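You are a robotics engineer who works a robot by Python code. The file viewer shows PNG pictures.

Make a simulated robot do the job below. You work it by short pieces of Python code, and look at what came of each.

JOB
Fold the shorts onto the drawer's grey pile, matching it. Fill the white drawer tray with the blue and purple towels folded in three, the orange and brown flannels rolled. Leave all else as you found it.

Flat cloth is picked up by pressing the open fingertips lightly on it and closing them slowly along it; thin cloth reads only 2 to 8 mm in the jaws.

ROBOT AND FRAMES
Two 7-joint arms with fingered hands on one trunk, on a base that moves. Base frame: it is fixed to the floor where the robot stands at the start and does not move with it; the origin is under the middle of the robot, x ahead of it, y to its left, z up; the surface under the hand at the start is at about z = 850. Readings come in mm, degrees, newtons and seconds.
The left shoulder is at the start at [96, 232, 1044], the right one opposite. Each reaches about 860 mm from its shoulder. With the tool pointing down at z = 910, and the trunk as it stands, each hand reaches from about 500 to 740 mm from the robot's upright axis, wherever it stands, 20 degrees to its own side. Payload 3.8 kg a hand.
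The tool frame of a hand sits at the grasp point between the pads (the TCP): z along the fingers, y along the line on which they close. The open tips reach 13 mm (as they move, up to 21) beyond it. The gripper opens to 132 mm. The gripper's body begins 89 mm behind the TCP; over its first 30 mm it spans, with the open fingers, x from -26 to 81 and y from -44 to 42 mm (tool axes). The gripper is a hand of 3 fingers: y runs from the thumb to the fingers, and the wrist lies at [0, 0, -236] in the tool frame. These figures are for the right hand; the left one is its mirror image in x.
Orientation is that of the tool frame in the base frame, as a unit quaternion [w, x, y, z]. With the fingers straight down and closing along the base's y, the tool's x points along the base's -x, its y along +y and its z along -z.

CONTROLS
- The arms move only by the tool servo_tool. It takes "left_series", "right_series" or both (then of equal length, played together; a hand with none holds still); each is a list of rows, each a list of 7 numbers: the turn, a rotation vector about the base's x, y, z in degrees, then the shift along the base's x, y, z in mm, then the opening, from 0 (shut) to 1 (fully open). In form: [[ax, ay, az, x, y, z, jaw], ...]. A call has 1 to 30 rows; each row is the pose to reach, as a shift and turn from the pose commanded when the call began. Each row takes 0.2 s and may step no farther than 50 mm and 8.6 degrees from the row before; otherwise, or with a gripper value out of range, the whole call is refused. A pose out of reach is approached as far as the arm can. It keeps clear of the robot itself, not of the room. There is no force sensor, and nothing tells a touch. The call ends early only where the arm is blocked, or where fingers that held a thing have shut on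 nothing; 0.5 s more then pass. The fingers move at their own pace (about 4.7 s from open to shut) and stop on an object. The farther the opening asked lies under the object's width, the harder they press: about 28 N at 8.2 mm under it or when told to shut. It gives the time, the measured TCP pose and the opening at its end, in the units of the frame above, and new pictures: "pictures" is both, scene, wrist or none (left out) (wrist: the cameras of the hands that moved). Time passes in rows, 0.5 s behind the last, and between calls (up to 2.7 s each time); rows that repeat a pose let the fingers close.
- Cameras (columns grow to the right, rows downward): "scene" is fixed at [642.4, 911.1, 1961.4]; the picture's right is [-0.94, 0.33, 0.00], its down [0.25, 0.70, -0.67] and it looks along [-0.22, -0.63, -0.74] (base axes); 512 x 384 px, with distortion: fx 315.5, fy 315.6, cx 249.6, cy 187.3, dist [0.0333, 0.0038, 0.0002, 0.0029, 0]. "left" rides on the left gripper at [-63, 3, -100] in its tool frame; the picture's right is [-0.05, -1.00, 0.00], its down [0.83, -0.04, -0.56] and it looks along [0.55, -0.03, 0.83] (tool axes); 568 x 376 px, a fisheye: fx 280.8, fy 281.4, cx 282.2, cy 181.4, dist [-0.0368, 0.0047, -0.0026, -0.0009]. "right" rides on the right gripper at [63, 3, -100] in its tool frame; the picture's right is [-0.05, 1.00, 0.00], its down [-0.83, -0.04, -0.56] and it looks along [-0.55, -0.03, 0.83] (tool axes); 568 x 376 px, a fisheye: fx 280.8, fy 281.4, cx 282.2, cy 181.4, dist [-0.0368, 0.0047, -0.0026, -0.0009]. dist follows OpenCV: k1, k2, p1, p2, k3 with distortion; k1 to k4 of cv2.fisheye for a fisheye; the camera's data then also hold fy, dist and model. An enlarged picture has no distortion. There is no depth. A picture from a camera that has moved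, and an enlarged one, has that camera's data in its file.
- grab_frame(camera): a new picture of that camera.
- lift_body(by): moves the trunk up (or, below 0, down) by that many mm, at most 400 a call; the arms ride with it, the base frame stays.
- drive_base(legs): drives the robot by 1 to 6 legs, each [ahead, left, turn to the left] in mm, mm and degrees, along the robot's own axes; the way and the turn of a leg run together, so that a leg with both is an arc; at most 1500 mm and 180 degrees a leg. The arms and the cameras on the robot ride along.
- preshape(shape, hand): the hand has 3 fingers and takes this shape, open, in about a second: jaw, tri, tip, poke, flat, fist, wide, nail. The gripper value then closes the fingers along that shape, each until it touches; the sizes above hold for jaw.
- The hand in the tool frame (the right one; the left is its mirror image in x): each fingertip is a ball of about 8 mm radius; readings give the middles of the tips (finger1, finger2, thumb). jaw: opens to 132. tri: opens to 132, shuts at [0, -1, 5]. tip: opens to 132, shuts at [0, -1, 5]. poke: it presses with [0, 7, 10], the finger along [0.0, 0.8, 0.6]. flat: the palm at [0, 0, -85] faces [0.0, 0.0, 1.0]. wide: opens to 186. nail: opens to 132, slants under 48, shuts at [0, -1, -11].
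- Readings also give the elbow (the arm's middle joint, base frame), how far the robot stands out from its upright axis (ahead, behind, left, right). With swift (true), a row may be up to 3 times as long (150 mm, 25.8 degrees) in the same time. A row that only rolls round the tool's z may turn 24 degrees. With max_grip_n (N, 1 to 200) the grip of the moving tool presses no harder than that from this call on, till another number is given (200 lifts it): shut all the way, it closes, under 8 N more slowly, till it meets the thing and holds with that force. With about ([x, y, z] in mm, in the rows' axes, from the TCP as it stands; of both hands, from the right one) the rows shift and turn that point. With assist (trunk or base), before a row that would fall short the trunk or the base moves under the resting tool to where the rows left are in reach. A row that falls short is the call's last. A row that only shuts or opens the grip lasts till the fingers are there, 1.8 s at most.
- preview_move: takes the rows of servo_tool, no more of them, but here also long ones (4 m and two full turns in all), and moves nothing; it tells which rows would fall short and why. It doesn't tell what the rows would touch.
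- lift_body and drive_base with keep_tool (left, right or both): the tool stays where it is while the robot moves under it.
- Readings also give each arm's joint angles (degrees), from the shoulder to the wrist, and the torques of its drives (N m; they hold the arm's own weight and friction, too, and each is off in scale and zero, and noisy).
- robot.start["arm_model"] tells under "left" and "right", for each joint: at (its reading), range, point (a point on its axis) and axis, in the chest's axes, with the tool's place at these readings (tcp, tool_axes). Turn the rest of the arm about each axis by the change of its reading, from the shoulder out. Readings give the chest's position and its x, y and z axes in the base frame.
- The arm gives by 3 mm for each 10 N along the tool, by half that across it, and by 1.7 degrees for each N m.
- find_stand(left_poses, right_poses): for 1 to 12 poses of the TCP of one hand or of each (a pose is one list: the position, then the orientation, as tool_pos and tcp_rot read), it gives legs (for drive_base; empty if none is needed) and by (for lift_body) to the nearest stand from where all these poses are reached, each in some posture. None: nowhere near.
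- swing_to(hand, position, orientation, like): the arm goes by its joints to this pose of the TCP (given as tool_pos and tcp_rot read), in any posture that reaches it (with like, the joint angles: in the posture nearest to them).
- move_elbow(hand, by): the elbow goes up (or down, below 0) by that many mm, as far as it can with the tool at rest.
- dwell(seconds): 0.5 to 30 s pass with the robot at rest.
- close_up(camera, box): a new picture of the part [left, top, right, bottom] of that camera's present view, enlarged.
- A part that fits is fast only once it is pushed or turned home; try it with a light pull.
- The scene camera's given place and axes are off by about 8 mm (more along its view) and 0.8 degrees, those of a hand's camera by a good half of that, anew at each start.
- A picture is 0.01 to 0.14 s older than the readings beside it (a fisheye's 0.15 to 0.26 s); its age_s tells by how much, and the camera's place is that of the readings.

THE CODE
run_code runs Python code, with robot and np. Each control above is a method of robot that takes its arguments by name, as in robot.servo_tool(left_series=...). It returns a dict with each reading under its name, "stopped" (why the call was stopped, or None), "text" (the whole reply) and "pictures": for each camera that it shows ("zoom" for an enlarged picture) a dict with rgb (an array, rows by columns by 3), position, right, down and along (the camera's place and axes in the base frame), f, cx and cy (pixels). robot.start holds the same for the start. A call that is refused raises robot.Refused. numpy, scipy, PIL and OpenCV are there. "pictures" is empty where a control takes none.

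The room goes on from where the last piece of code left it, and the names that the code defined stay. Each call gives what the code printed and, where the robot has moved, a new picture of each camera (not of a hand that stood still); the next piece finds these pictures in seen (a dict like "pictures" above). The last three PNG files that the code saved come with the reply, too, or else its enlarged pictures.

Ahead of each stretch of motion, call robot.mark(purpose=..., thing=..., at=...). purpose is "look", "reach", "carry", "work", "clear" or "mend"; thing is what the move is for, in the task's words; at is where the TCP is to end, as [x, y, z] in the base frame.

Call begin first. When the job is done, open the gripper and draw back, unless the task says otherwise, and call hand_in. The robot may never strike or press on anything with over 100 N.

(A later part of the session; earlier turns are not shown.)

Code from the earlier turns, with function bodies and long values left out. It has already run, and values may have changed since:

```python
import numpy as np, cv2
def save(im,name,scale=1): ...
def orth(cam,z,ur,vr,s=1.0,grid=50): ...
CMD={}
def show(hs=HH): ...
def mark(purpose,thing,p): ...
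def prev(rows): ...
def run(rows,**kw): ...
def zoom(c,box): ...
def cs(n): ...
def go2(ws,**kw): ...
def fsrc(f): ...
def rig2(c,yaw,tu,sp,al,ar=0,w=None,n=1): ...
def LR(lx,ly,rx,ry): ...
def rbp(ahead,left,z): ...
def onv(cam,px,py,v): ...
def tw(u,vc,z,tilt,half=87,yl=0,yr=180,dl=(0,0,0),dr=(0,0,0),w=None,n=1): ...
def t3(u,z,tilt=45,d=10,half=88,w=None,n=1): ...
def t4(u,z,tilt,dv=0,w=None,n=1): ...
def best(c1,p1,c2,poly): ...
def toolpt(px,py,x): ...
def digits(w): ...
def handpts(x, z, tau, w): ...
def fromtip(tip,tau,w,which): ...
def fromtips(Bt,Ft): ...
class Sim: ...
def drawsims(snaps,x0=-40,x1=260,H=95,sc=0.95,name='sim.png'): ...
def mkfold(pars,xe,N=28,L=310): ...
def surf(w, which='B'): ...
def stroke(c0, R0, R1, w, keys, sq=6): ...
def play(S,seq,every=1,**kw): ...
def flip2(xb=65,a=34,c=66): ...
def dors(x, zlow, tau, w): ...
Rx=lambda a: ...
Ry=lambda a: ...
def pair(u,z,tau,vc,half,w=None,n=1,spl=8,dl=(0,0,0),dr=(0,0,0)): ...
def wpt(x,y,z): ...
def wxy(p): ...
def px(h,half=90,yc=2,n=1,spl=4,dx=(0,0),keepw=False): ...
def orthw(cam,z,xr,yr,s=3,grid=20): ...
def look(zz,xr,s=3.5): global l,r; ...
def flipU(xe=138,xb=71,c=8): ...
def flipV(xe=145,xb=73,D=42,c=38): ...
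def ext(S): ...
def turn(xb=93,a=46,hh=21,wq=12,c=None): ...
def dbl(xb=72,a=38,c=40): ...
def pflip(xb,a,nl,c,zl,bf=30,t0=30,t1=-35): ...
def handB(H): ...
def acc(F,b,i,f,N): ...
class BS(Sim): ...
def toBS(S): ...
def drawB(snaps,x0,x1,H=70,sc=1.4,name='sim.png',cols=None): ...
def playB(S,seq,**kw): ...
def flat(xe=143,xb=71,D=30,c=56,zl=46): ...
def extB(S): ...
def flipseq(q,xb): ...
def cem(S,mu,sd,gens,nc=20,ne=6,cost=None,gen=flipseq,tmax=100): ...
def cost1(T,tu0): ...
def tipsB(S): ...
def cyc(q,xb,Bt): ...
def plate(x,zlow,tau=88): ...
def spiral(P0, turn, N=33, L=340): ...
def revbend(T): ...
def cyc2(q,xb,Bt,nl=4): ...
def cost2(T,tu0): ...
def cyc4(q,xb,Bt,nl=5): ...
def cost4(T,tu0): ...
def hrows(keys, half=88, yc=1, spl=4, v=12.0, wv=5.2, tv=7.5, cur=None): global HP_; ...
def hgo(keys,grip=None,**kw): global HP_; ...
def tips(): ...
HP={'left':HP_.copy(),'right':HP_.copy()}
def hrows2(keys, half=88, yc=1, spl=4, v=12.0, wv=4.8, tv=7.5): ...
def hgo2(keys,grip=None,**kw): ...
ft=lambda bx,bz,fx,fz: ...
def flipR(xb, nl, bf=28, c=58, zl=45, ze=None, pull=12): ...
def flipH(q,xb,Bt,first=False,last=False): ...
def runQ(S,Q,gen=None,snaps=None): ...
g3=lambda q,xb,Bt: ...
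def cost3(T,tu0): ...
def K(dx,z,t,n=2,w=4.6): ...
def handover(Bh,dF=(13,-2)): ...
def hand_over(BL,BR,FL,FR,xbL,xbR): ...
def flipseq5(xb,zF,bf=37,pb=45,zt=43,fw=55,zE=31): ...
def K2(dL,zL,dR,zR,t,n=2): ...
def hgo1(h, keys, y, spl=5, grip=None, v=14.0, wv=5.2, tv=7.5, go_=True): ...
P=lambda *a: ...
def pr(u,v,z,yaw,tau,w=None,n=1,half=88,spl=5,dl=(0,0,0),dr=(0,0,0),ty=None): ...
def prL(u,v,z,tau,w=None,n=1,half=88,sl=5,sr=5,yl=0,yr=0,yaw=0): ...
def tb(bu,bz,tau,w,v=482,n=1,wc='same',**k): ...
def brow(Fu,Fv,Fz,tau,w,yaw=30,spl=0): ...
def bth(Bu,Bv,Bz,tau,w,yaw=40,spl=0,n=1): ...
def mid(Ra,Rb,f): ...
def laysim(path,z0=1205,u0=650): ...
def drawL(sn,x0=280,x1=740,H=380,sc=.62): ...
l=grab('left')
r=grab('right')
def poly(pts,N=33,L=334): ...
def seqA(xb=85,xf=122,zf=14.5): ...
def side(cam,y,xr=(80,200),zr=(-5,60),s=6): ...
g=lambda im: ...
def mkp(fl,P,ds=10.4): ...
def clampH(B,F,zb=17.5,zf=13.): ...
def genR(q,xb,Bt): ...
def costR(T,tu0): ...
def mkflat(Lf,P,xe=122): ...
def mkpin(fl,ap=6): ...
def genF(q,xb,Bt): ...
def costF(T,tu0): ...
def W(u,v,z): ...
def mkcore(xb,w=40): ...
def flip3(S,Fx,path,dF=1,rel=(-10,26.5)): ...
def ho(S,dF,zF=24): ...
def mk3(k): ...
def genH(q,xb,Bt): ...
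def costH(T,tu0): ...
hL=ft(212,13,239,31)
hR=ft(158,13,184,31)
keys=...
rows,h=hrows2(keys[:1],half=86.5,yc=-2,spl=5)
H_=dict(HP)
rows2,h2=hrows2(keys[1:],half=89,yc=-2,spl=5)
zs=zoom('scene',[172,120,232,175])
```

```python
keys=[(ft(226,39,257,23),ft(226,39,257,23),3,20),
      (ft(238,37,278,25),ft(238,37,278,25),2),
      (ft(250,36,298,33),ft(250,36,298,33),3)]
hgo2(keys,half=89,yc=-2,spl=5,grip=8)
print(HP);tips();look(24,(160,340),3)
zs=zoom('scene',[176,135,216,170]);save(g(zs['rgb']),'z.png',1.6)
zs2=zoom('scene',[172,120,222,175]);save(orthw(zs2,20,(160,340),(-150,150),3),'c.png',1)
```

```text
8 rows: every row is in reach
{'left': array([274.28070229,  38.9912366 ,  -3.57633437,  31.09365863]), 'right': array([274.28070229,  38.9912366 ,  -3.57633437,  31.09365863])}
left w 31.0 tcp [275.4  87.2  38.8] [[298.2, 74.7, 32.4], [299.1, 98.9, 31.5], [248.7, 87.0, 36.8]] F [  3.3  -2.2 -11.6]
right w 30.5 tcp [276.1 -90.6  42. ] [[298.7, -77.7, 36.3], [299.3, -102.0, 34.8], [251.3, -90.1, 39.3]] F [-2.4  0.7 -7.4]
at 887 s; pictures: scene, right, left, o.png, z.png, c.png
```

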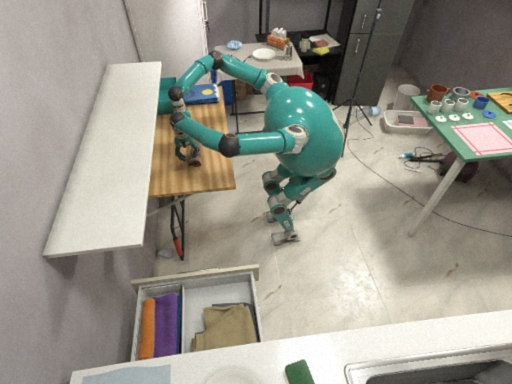

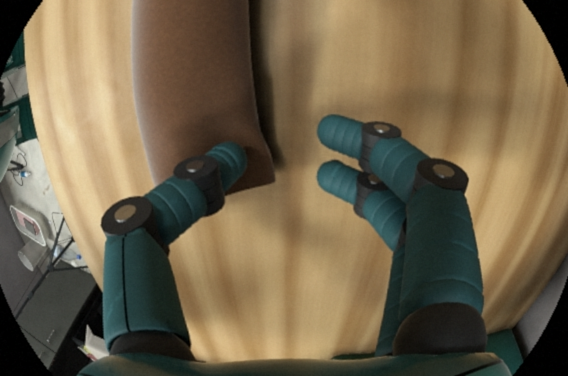

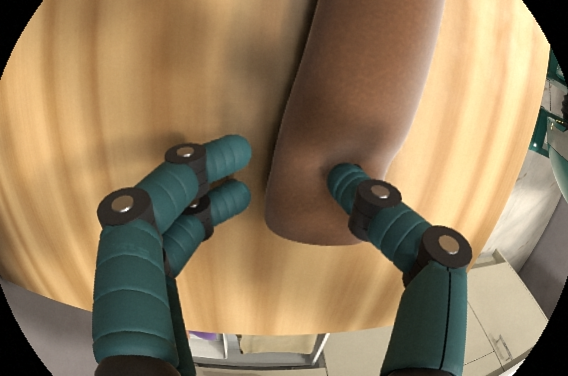

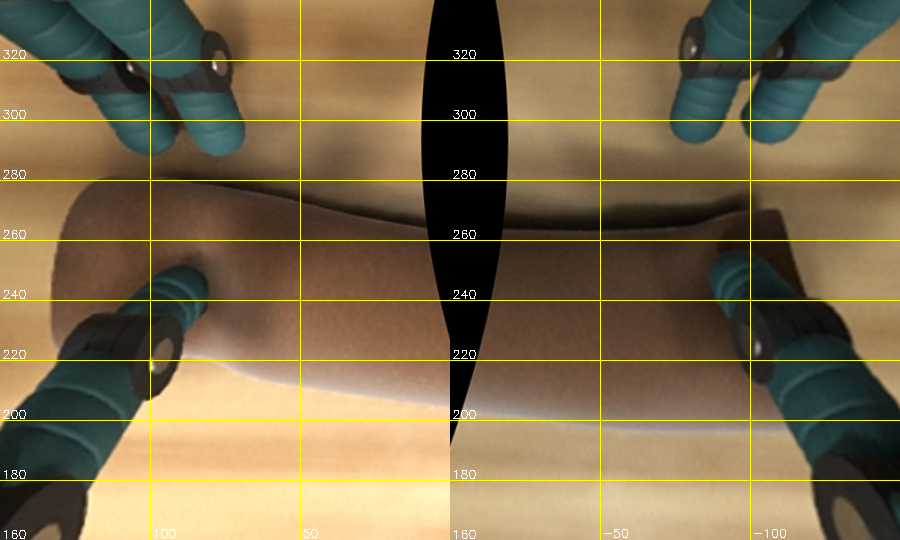

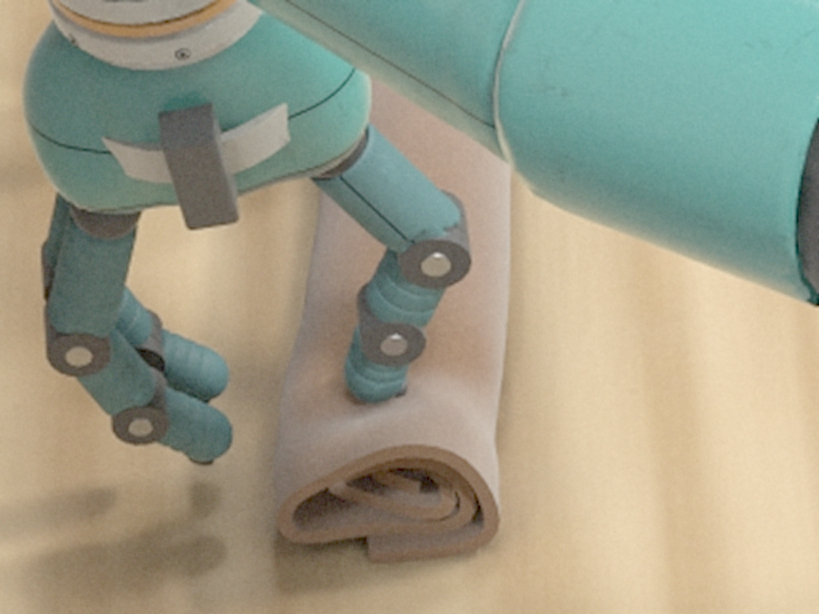

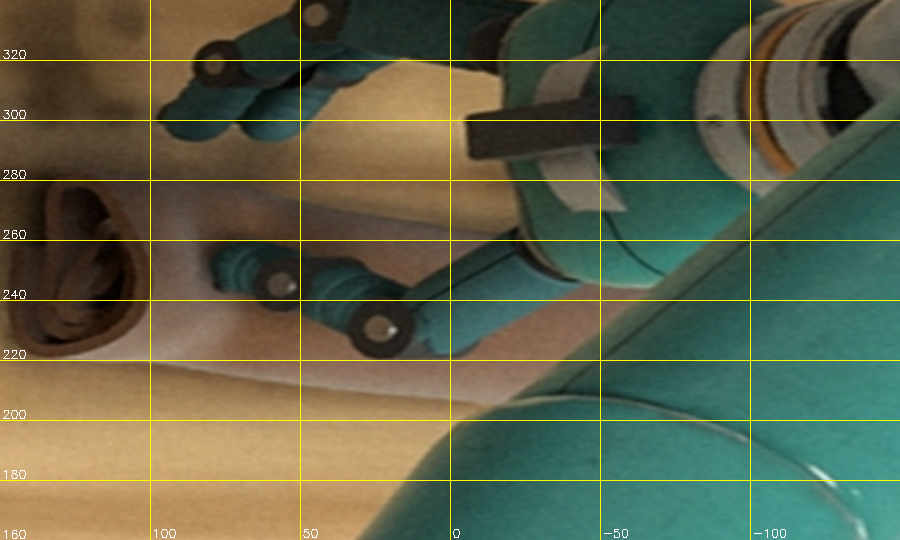

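```python
mark('reach','brown flannel',tuple(wpt(246,96,27)))
hgo1('left',[(ft(246,63,302,59),3),(ft(207,54,292,66),3),(ft(203,9.5,288,42),4)],96)
tips();look(24,(150,330),3)
zs=zoom('scene',[176,135,216,170]);save(g(zs['rgb']),'z.png',1.6)
```

```text
13 rows: every row is in reach
left w 74.0 tcp [244.   96.3  28.9] [[287.7, 84.0, 40.5], [288.4, 108.3, 38.9], [201.8, 96.3, 8.6]] F [ 2.1  0.4 -4.5]
right w 30.5 tcp [276.3 -90.6  41.9] [[298.8, -77.9, 36.1], [299.3, -102.1, 34.6], [251.4, -90.1, 39.2]] F [-2.2  0.3 -7.9]
at 890 s; pictures: scene, left, o.png, z.png
```

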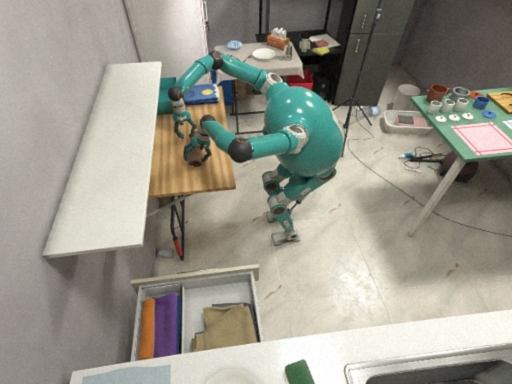

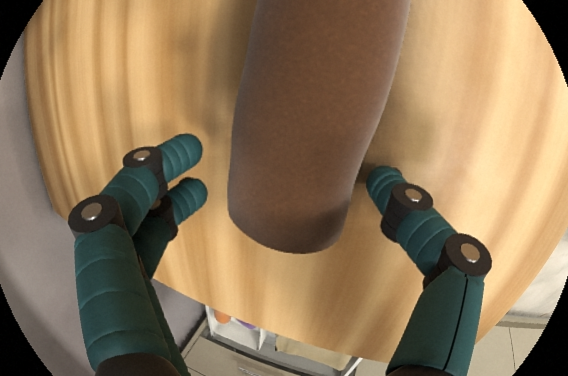

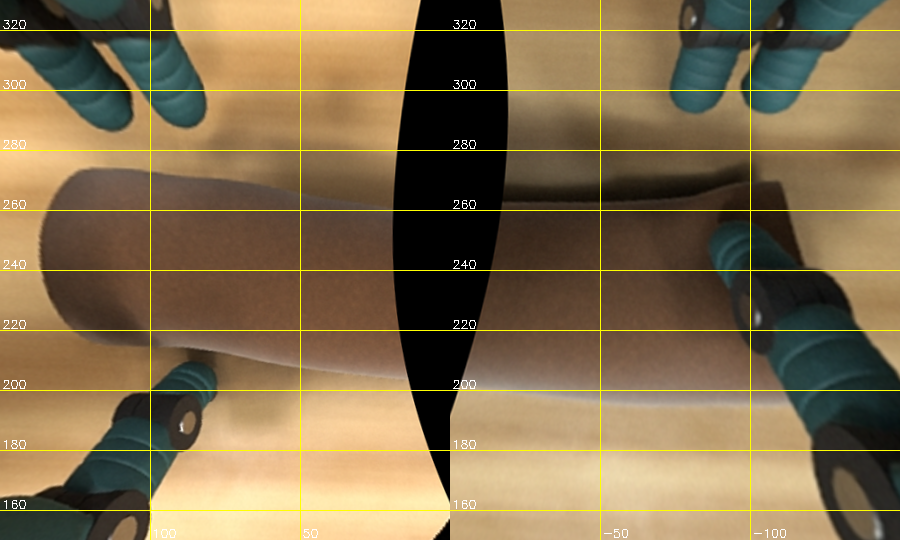

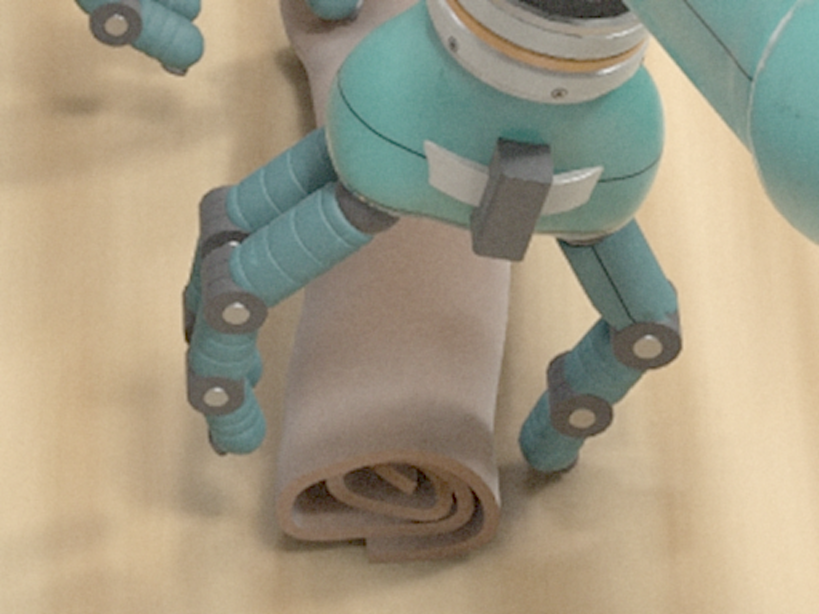

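```python
mark('reach','brown flannel',tuple(wpt(230,-76,29)))
hgo1('right',[(ft(248,64,304,60),3),(ft(189,56,280,66),4),(ft(183,9.5,276,42),4)],-76)
tips();look(24,(150,330),3)
zs=zoom('scene',[176,120,221,170]);save(g(zs['rgb']),'z.png',1.6)
```

```text
14 rows: every row is in reach
left w 74.2 tcp [243.9  96.2  29.3] [[287.6, 83.9, 40.9], [288.3, 108.2, 39.3], [201.8, 96.2, 9.0]] F [ 1.9  0.9 -6.1]
right w 80.5 tcp [230.1 -75.3  33.2] [[277.3, -62.7, 43.9], [277.8, -86.2, 41.8], [184.7, -74.4, 13.3]] F [-5.5 -2.8  1.9]
at 894 s; pictures: scene, right, o.png, z.png
```

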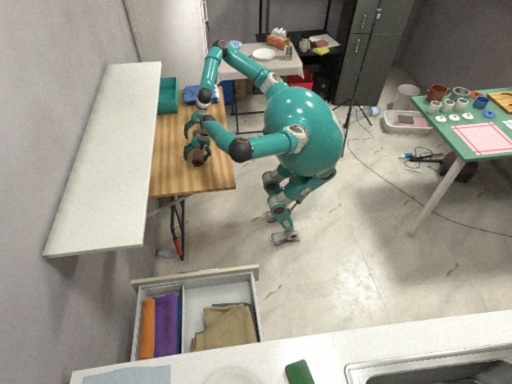

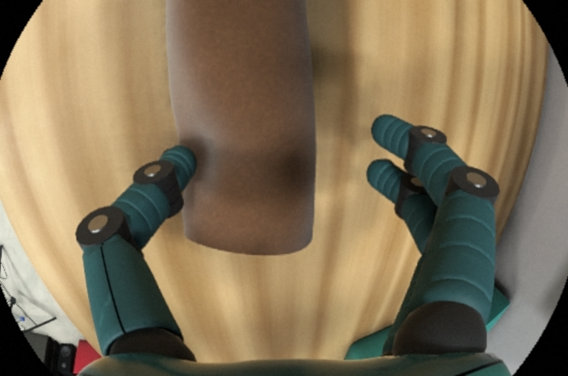

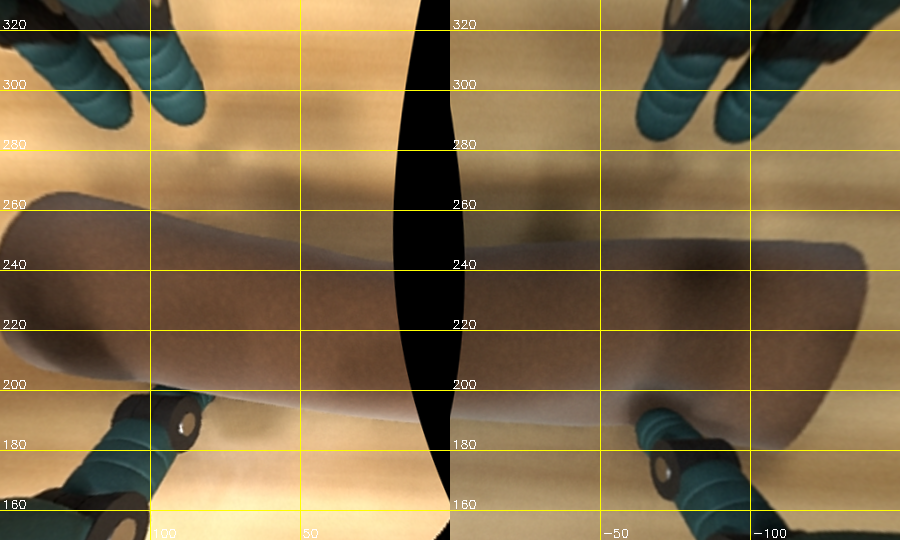

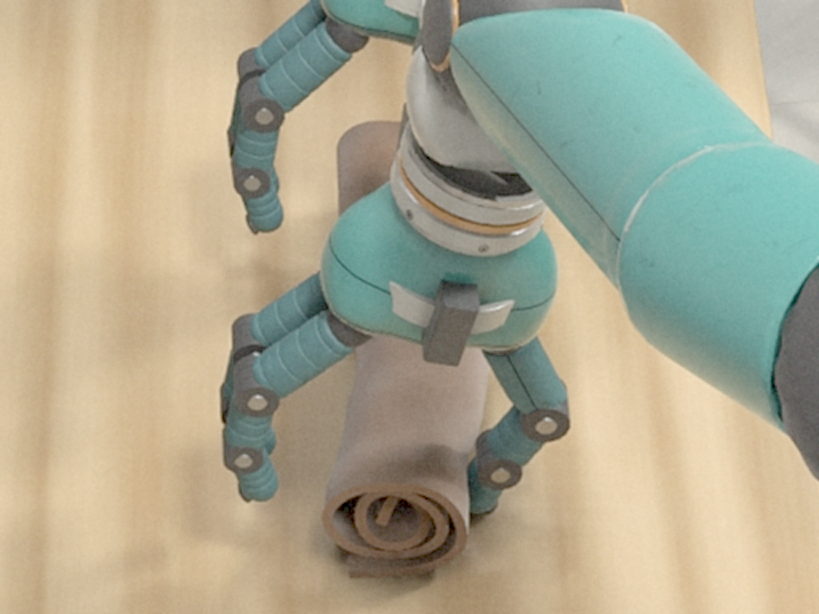

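```python
mark('work','brown flannel',tuple(wpt(266,-76,70)))
TB=lambda x,z,t=23,w=66:fromtip((x,z),t,w,'B')
keys=[(TB(210,10,22,72),TB(190,10.5,21,78),1),(TB(217,19),TB(199,22,22,72),2),(TB(228,30,23,60),TB(214,36,23,66),2),(TB(243,40,23,54),TB(236,48,22,58),3)]
hgo2(keys,half=86,yc=10,spl=5)
tips();look(26,(150,330),3)
zs=zoom('scene',[176,135,216,170]);save(g(zs['rgb']),'z.png',1.6)
```

```text
8 rows: every row is in reach
left w 54.2 tcp [274.9  95.8  57.4] [[310.2, 83.6, 67.6], [310.6, 107.1, 64.7], [243.7, 95.2, 40.8]] F [ 0.1  2.7 -4.6]
right w 56.8 tcp [271.1 -75.7  69.1] [[307.6, -63.5, 79.0], [307.5, -87.3, 76.6], [238.7, -76.2, 51.1]] F [-3.4 -1.3 -2.9]
at 896 s; pictures: scene, right, left, o.png, z.png
```

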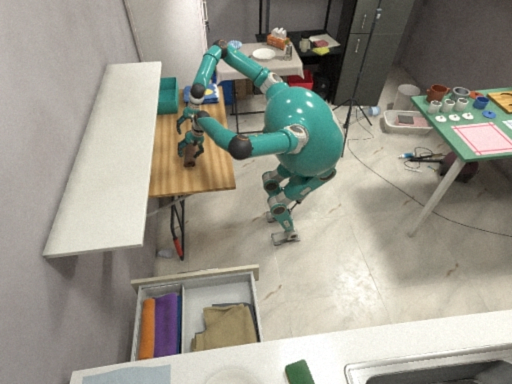

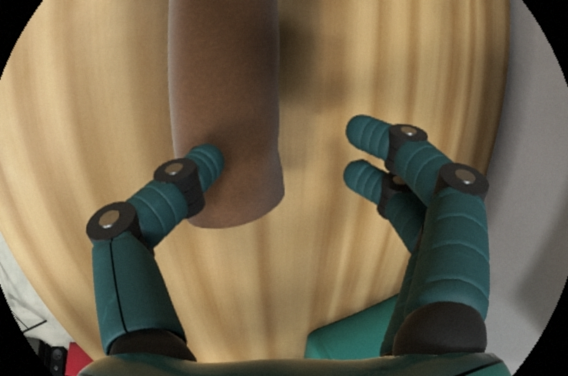

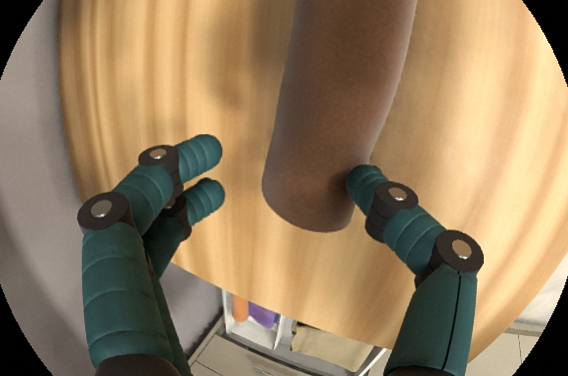

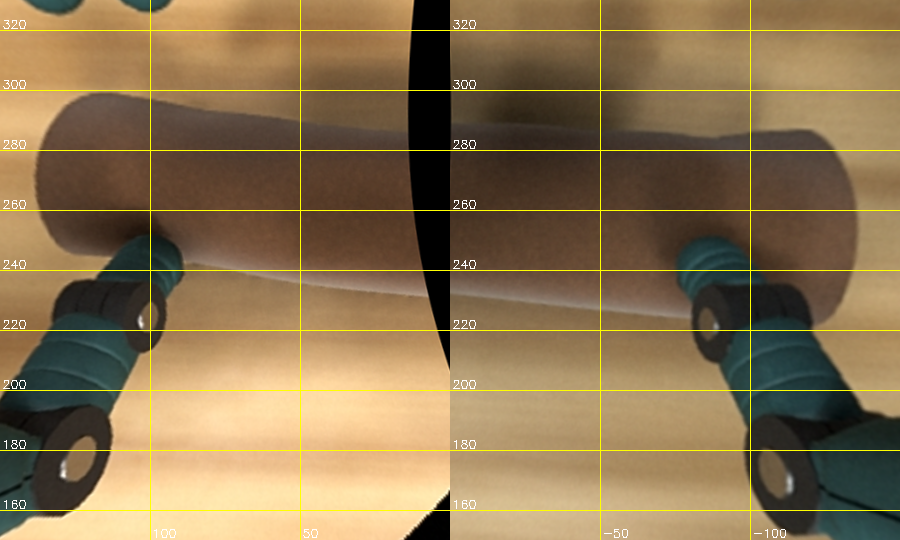

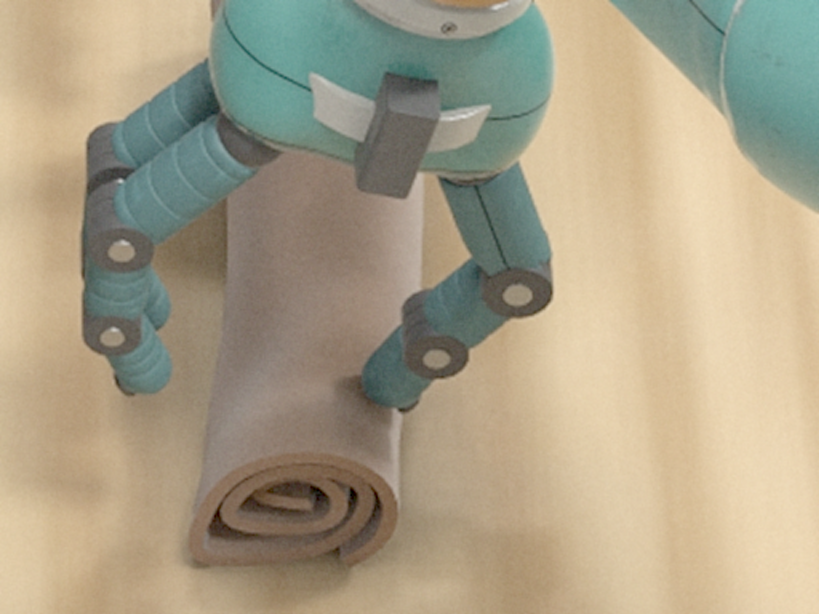

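```python
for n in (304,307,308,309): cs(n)
for f in (pr,go2,prL,tb): fsrc(f)
show()
zt=zoom('scene',[115,275,205,365]);save(zt['rgb'],'z.png',2)
save(orth(zt,545,(660,890),(290,730),2.2,20),'o.png',1)
```

```text
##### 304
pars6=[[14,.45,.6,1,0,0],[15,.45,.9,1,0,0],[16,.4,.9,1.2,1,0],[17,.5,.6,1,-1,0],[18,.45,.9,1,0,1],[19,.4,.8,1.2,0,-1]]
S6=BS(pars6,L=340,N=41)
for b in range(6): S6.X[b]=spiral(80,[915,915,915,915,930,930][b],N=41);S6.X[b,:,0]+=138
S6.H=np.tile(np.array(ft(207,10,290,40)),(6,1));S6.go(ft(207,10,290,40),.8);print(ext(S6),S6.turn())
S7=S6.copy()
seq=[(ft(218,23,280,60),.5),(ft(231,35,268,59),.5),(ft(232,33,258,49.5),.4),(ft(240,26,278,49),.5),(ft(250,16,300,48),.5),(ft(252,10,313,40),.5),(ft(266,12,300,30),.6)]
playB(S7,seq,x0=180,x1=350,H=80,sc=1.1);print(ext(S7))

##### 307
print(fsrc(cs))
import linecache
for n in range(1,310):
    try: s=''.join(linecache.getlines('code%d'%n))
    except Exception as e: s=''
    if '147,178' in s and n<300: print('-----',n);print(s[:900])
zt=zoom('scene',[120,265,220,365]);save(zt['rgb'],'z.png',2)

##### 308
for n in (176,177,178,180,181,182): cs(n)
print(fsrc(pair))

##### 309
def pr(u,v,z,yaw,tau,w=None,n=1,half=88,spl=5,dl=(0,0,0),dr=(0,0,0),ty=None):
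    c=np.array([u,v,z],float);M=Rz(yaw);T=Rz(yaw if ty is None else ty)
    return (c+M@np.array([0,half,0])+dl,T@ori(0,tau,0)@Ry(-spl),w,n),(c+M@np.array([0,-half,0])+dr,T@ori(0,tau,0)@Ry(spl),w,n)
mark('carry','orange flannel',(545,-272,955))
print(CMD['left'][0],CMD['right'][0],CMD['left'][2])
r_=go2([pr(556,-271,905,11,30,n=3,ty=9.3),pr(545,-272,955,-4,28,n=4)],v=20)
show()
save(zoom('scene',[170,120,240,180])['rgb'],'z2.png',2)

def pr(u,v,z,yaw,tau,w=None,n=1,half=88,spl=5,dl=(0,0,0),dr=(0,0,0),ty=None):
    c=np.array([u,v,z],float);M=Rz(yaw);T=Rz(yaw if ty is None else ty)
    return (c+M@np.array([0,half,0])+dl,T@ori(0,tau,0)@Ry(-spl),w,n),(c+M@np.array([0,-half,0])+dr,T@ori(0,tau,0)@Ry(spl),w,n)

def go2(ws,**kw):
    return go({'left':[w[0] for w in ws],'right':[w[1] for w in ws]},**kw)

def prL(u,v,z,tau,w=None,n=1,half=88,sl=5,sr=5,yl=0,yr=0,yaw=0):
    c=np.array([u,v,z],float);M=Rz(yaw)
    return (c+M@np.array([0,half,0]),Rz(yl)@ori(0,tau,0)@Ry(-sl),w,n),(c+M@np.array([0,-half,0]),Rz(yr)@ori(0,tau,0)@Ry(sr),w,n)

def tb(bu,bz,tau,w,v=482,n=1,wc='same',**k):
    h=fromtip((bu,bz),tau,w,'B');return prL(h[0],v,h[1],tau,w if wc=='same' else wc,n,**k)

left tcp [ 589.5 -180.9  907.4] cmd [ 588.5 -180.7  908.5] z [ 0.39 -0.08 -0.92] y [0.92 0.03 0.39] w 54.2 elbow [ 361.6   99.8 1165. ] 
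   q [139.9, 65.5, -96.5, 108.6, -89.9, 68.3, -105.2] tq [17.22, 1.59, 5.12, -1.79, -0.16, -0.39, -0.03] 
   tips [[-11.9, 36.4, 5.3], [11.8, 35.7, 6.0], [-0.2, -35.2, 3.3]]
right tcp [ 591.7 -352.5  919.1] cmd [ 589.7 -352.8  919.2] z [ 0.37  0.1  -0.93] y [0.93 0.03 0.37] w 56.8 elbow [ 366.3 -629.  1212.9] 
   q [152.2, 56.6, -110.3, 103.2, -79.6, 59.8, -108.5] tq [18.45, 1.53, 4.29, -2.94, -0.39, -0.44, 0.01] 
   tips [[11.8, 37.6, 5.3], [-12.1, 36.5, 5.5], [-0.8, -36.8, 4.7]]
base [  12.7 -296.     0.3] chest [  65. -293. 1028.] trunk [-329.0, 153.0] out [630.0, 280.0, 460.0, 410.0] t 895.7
at 896 s; pictures: z.png, o.png
```

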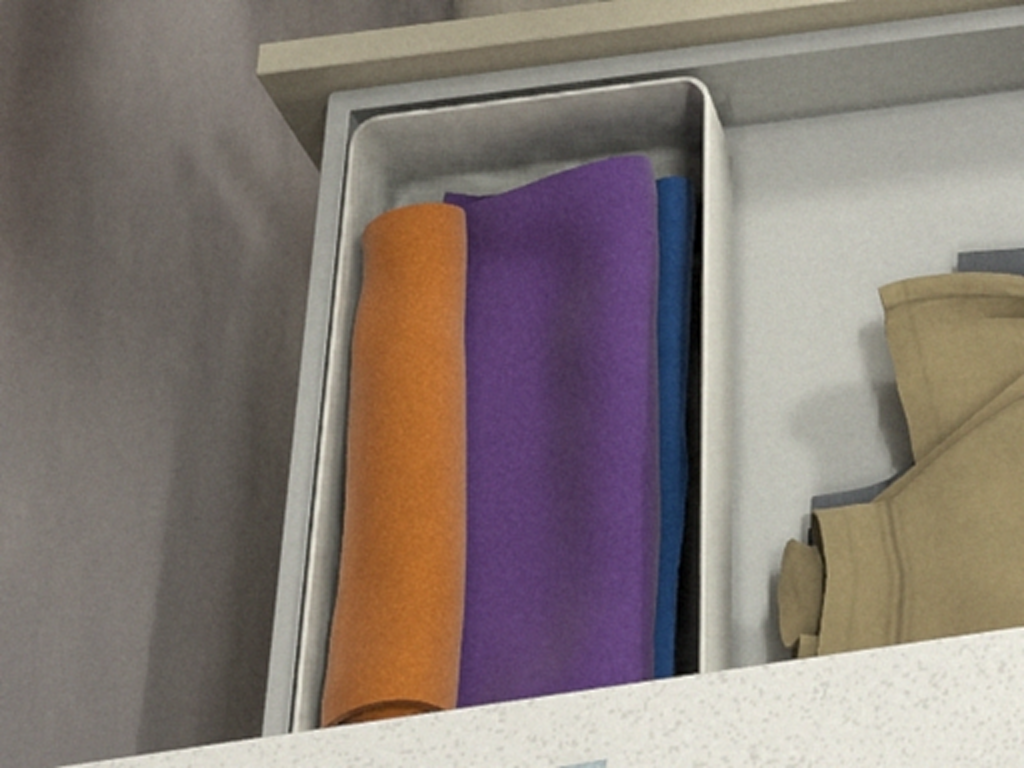

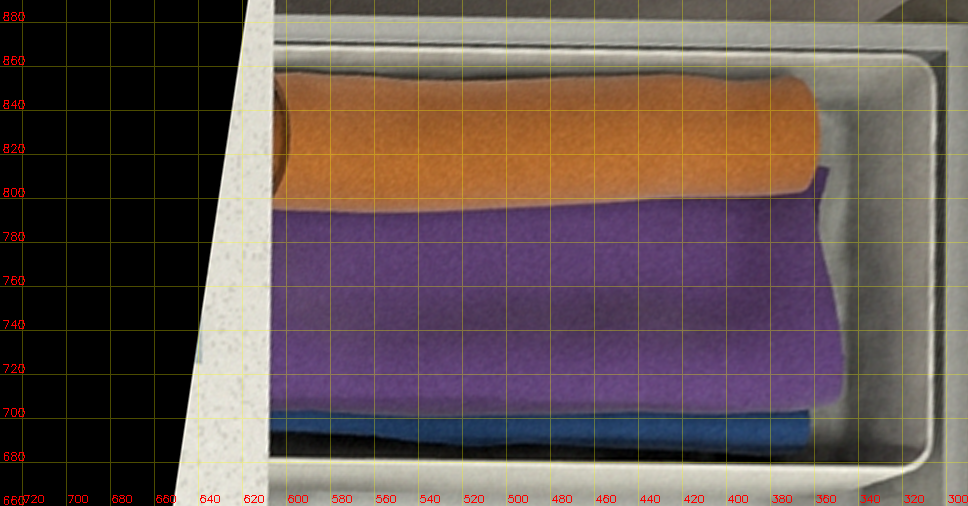

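```python
mark('reach','brown flannel',tuple(wpt(252,-76,30)))
keys=[(ft(229,43,303,68),ft(213,51,295,74),2),(ft(226,22,303,54),ft(207,27,294,58),2),(ft(229,10,302,44),ft(209,10,292,46),2)]
print([np.round(k[0]) for k in keys],[np.round(k[1]) for k in keys])
hgo2(keys,half=87,yc=10,spl=5)
tips();look(26,(170,330),3)
zs=zoom('scene',[176,135,216,170]);save(g(zs['rgb']),'z.png',1.6)
```

```text
[array([265.,  60.,  19.,  61.]), array([263.,  42.,  23.,  66.]), array([264.,  31.,  25.,  64.])] [array([253.,  67.,  16.,  68.]), array([249.,  47.,  20.,  75.]), array([249.,  32.,  23.,  73.])]
7 rows: every row is in reach
left w 61.0 tcp [263.3  95.6  33.3] [[301.1, 83.3, 45.9], [301.7, 107.1, 43.7], [229.9, 95.2, 14.8]] F [ 1.9 -1.2 -0.6]
right w 71.5 tcp [249.3 -75.2  38.8] [[291.0, -63.3, 52.2], [291.3, -86.1, 48.9], [209.2, -75.3, 17.8]] F [-8.2 -3.1  7.8]
at 898 s; pictures: scene, right, left, o.png, z.png
```

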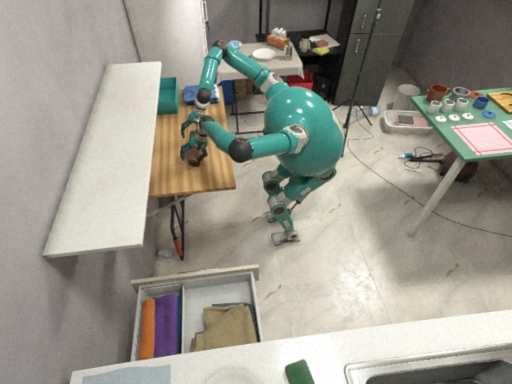

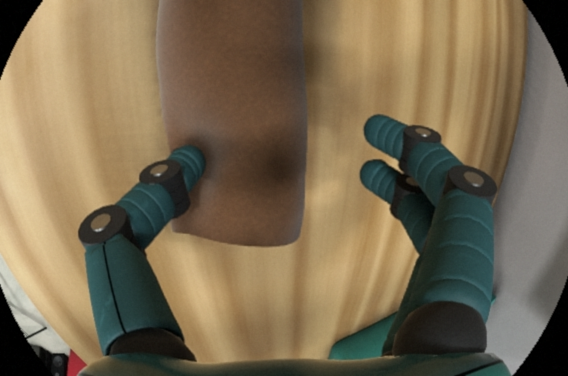

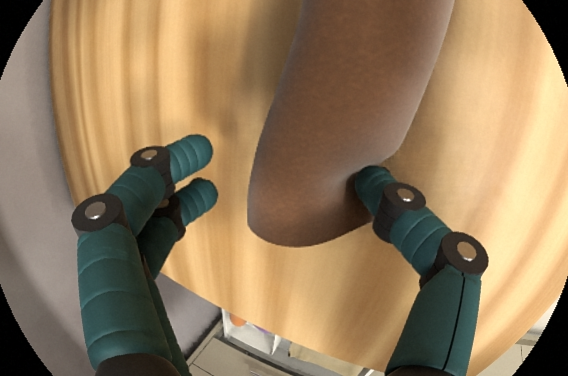

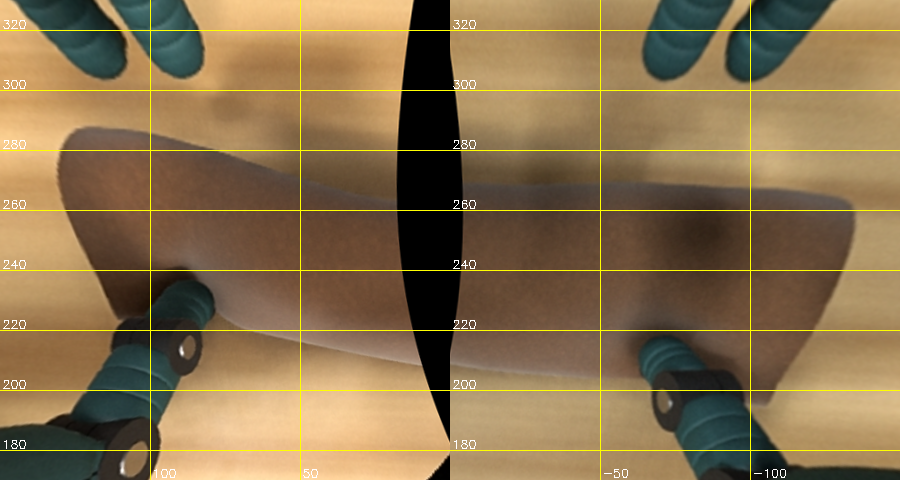

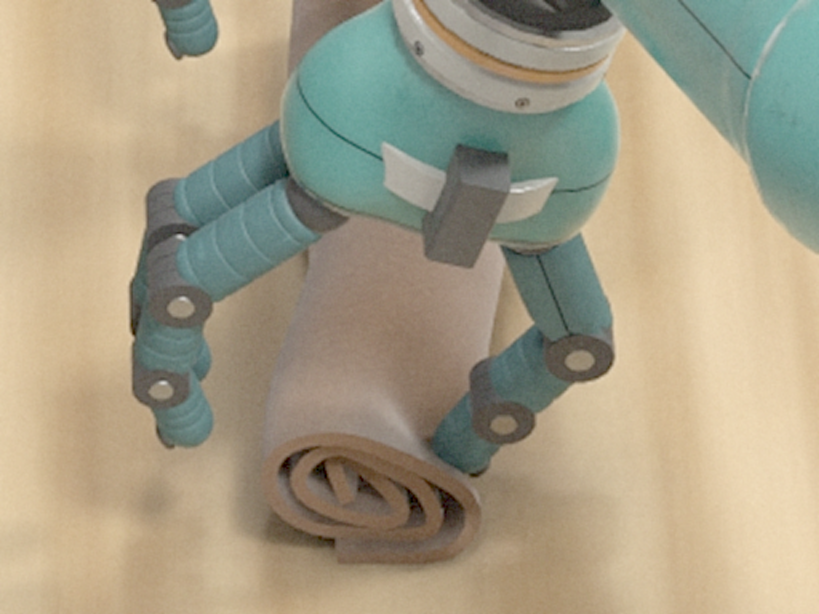

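```python
def spi(P0,al,N=41,L=334):
    R0=P0/2/np.pi;ph=np.linspace(0,30,6000);R=R0+4.4*ph/2/np.pi;s=np.r_[0,np.cumsum(R[1:]*np.diff(ph))];k=np.searchsorted(s,L);ph,R,s=ph[:k+1],R[:k+1],s[:k+1]
    a=ph-ph[-1]-np.radians(al);x=R*np.sin(a);z=-R*np.cos(a);z+=2.05-z.min();q=np.arange(N)*L/(N-1)
    return np.c_[np.interp(q,s,x)+100,np.interp(q,s,z)]
ALS=[0,20,40,60,80,100,130,160,200,250,300]
sn=[]
for Lg,mt in [(15,.5),(17,.5),(19,.5),(17,.9),(21,.9)]:
    S=BS([[Lg,mt,.8,1,0,0]]*len(ALS),334,41)
    for b,al in enumerate(ALS): S.X[b]=spi(68,al)
    S.H=np.tile([100,200,0,20.],(len(ALS),1));S.go([100,200,0,20],2.5,dt=3e-4);sn.append(S);xb,xf,H=extB(S);print(Lg,mt,((xb+xf)/2-100).round(),S.turn().round())
drawB(sn,20,170,H=60,sc=.95)
```

```text
15 0.5 [ 11.   7.   5.  -2.  -7. -16. -19. -32. -41.  -5. -13.] [1097. 1082. 1044.  972.  965.  955.  938.  721.  721.  927.  925.]
17 0.5 [ 12.   7.   4.  -6. -14. -16. -20. -48. -42. -50. -68.] [1097. 1078. 1038.  977.  967.  958.  941.  683.  721.  720.  721.]
19 0.5 [  12.    7.    3.   -9.  -17.  -24.  -19. -118.  -87.  -70.  -75.] [1095. 1075. 1020.  971.  967.  965.  946.  364.  539.  677.  714.]
17 0.9 [ 12.   7.   3.  -5. -14. -17. -20. -48. -42. -50. -68.] [1097. 1078. 1040.  978.  967.  958.  941.  682.  721.  720.  721.]
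21 0.9 [  12.    7.    3.  -10.  -18.  -27.  -12. -133. -139. -114. -106.] [1092. 1070. 1018.  971.  967.  962.  938.  360.  360.  504.  555.]
at 898 s; pictures: sim.png
```

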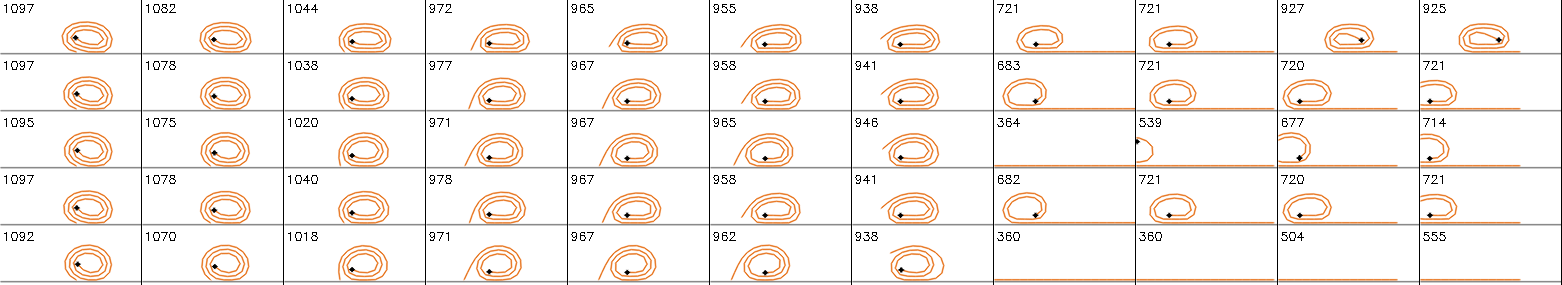

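```python
mark('mend','brown flannel',tuple(wpt(265,-76,80)))
keys=[(TB(229,25,24,62),TB(207,27,23,70),2),(TB(238,37,23,58),TB(220,41,22,66),2),(TB(255,46,22,56),TB(245,49,21,62),3),(TB(250,63,20,58),TB(240,68,19,64),2)]
hgo2(keys,half=87,yc=10,spl=5)
tips();look(26,(170,330),3)
zs=zoom('scene',[176,135,216,170]);save(g(zs['rgb']),'z.png',1.6)
```

```text
9 rows: every row is in reach
left w 57.8 tcp [284.3  96.7  79.2] [[320.3, 83.9, 87.3], [321.2, 108.4, 86.0], [249.8, 96.0, 62.7]] F [ 0.4  1.2 -5.5]
right w 64.0 tcp [278.8 -75.9  87.9] [[318.3, -63.7, 97.3], [318.8, -87.3, 95.2], [241.4, -76.1, 71.5]] F [-3.4 -0.9 -3.5]
at 900 s; pictures: scene, right, left, o.png, z.png
```

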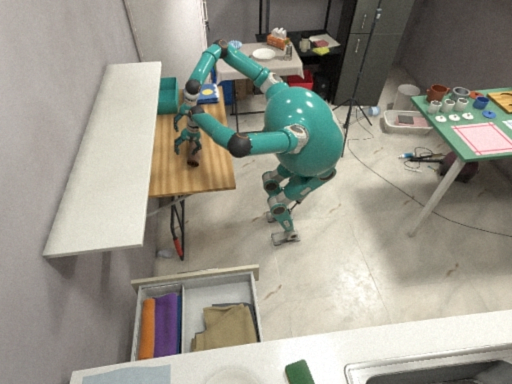

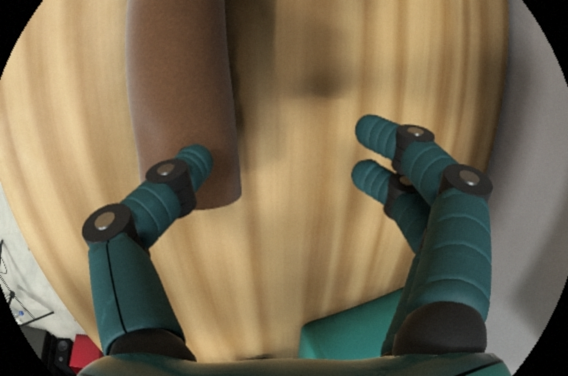

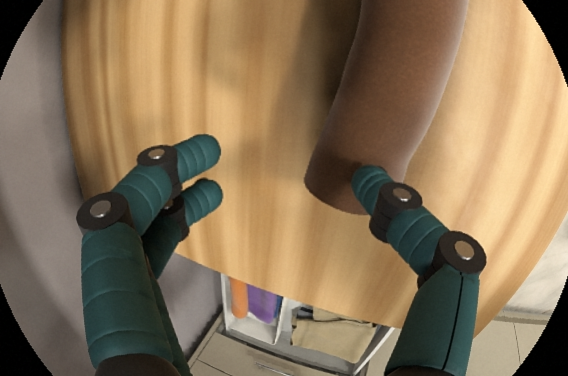

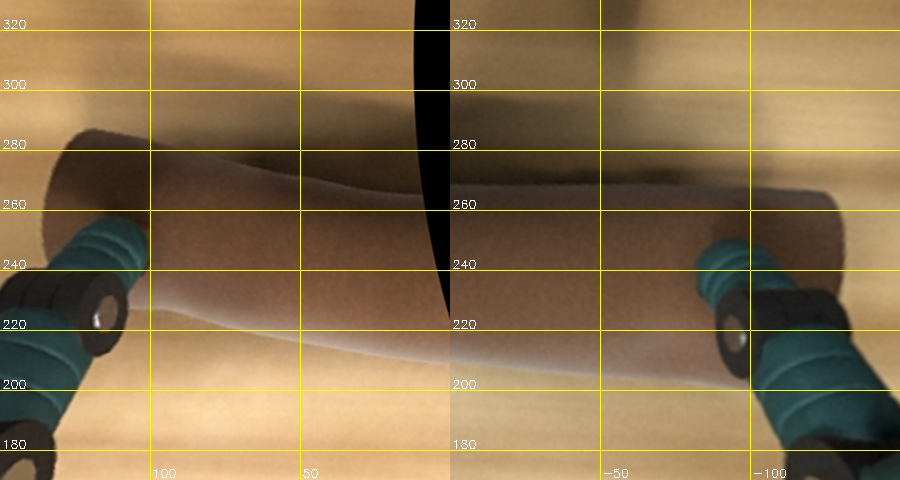

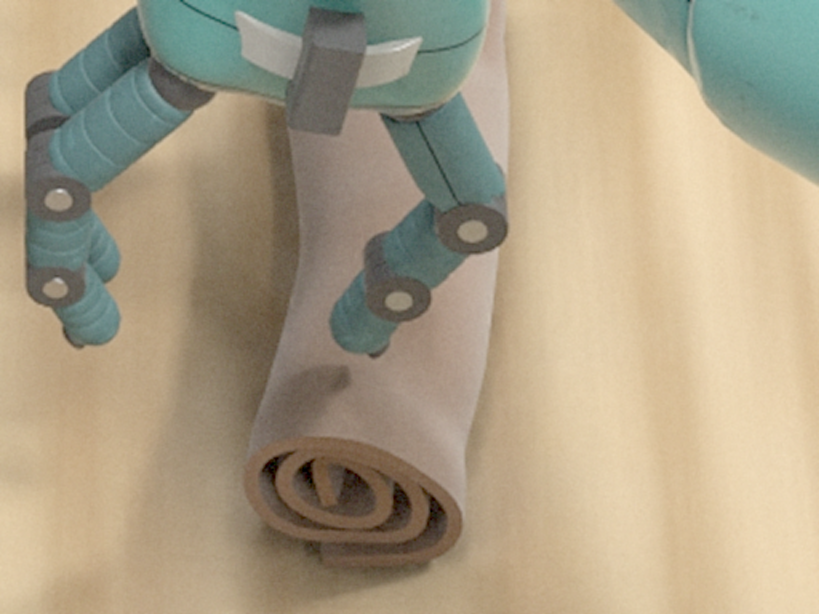

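```python
mark('reach','brown flannel',tuple(wpt(232,-77,29)))
keys=[(ft(219,58,301,80),ft(198,62,287,86),2),(ft(211,32,298,62),ft(187,32,284,64),2),(ft(213,13,296,48),ft(189,13,282,50),2)]
print([np.round(k[0]) for k in keys],[np.round(k[1]) for k in keys])
hgo2(keys,half=87,yc=10,spl=5)
tips();look(26,(170,330),3)
zs=zoom('scene',[176,135,216,170]);save(g(zs['rgb']),'z.png',1.6)
```

```text
[array([259.,  73.,  15.,  68.]), array([253.,  51.,  19.,  75.]), array([253.,  35.,  23.,  73.])] [array([241.,  78.,  15.,  75.]), array([234.,  52.,  18.,  85.]), array([234.,  36.,  22.,  83.])]
9 rows: every row is in reach
left w 73.0 tcp [253.8  97.1  33.8] [[297.0, 84.1, 47.4], [297.1, 109.1, 45.8], [213.1, 97.0, 12.6]] F [ 1.4  0.5 -5. ]
right w 84.0 tcp [236.1 -75.8  38.2] [[282.7, -63.6, 51.8], [284.9, -88.1, 51.1], [189.9, -75.6, 16.0]] F [-4.8 -2.1  0.4]
at 903 s; pictures: scene, right, left, o.png, z.png
```

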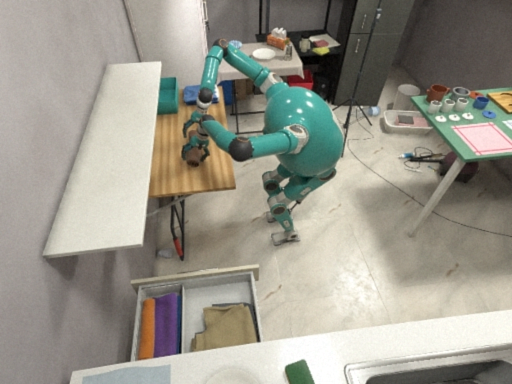

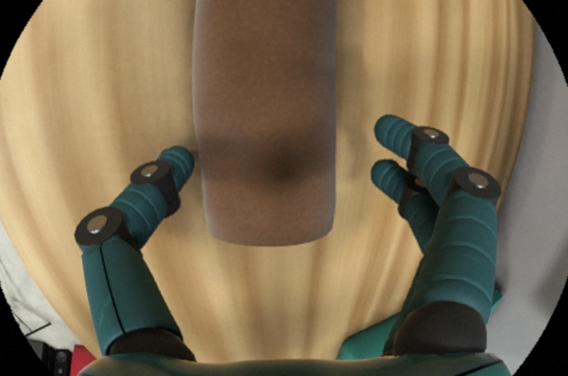

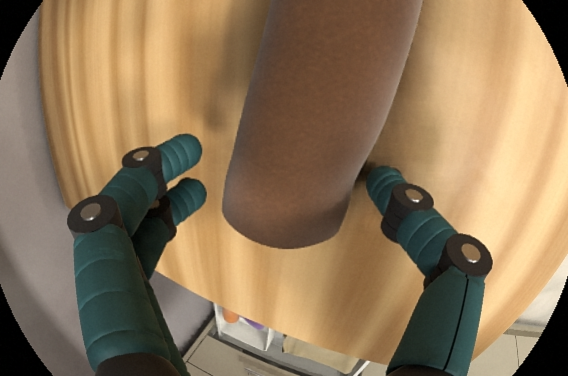

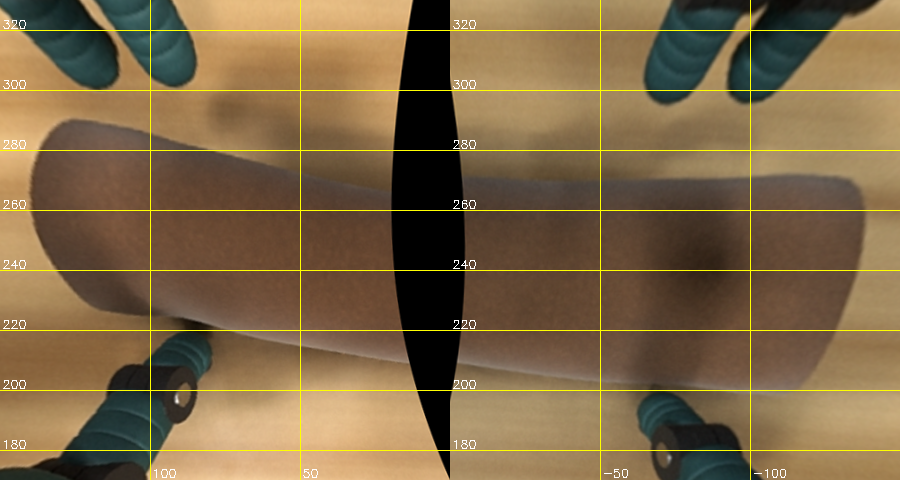

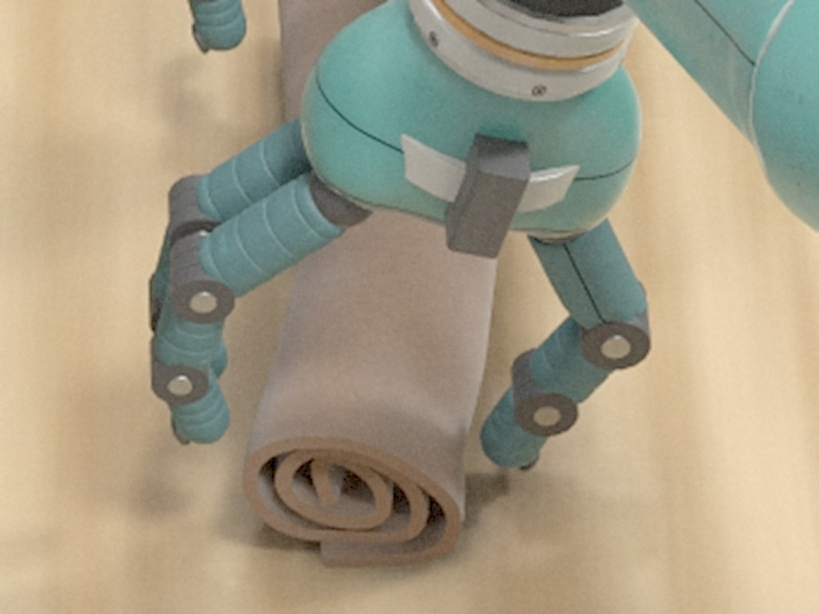

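```python
keys=[(ft(222,11,289,40),ft(199,11,273,42),3),(ft(235,12.5,275,33),ft(215,12.5,255,33.5),6,'close'),(ft(238,13.5,272,31.5),ft(218,13.5,252,32),4,0)]
print([np.round(k[0]) for k in keys],[np.round(k[1]) for k in keys])
hgo2(keys,half=87,yc=10,spl=5,grip=8)
tips();look(26,(170,330),3);print(CMD['left'][0],CMD['right'][0])
zs=zoom('scene',[176,135,216,170]);save(g(zs['rgb']),'z.png',1.6)
```

```text
[array([254.,  30.,  23.,  56.]), array([253.,  27.,  27.,  28.]), array([253.,  26.,  28.,  21.])] [array([234.,  31.,  23.,  63.]), array([233.,  27.,  28.,  28.]), array([233.,  27.,  29.,  22.])]
17 rows: every row is in reach
left w 23.0 tcp [253.   96.8  26.6] [[270.8, 84.5, 32.1], [271.4, 107.9, 30.5], [239.9, 96.6, 17.3]] F [ 2.1  0.9 -3.3]
right w 20.5 tcp [233.8 -76.5  30.4] [[250.6, -63.4, 35.0], [251.3, -88.3, 33.0], [220.4, -76.7, 20.7]] F [-5.4 -1.2  2.8]
[ 567.45989607 -180.46995085  876.97704562] [ 553.49935354 -355.06352445  879.70274946]
at 906 s; pictures: scene, right, left, o.png, z.png
```

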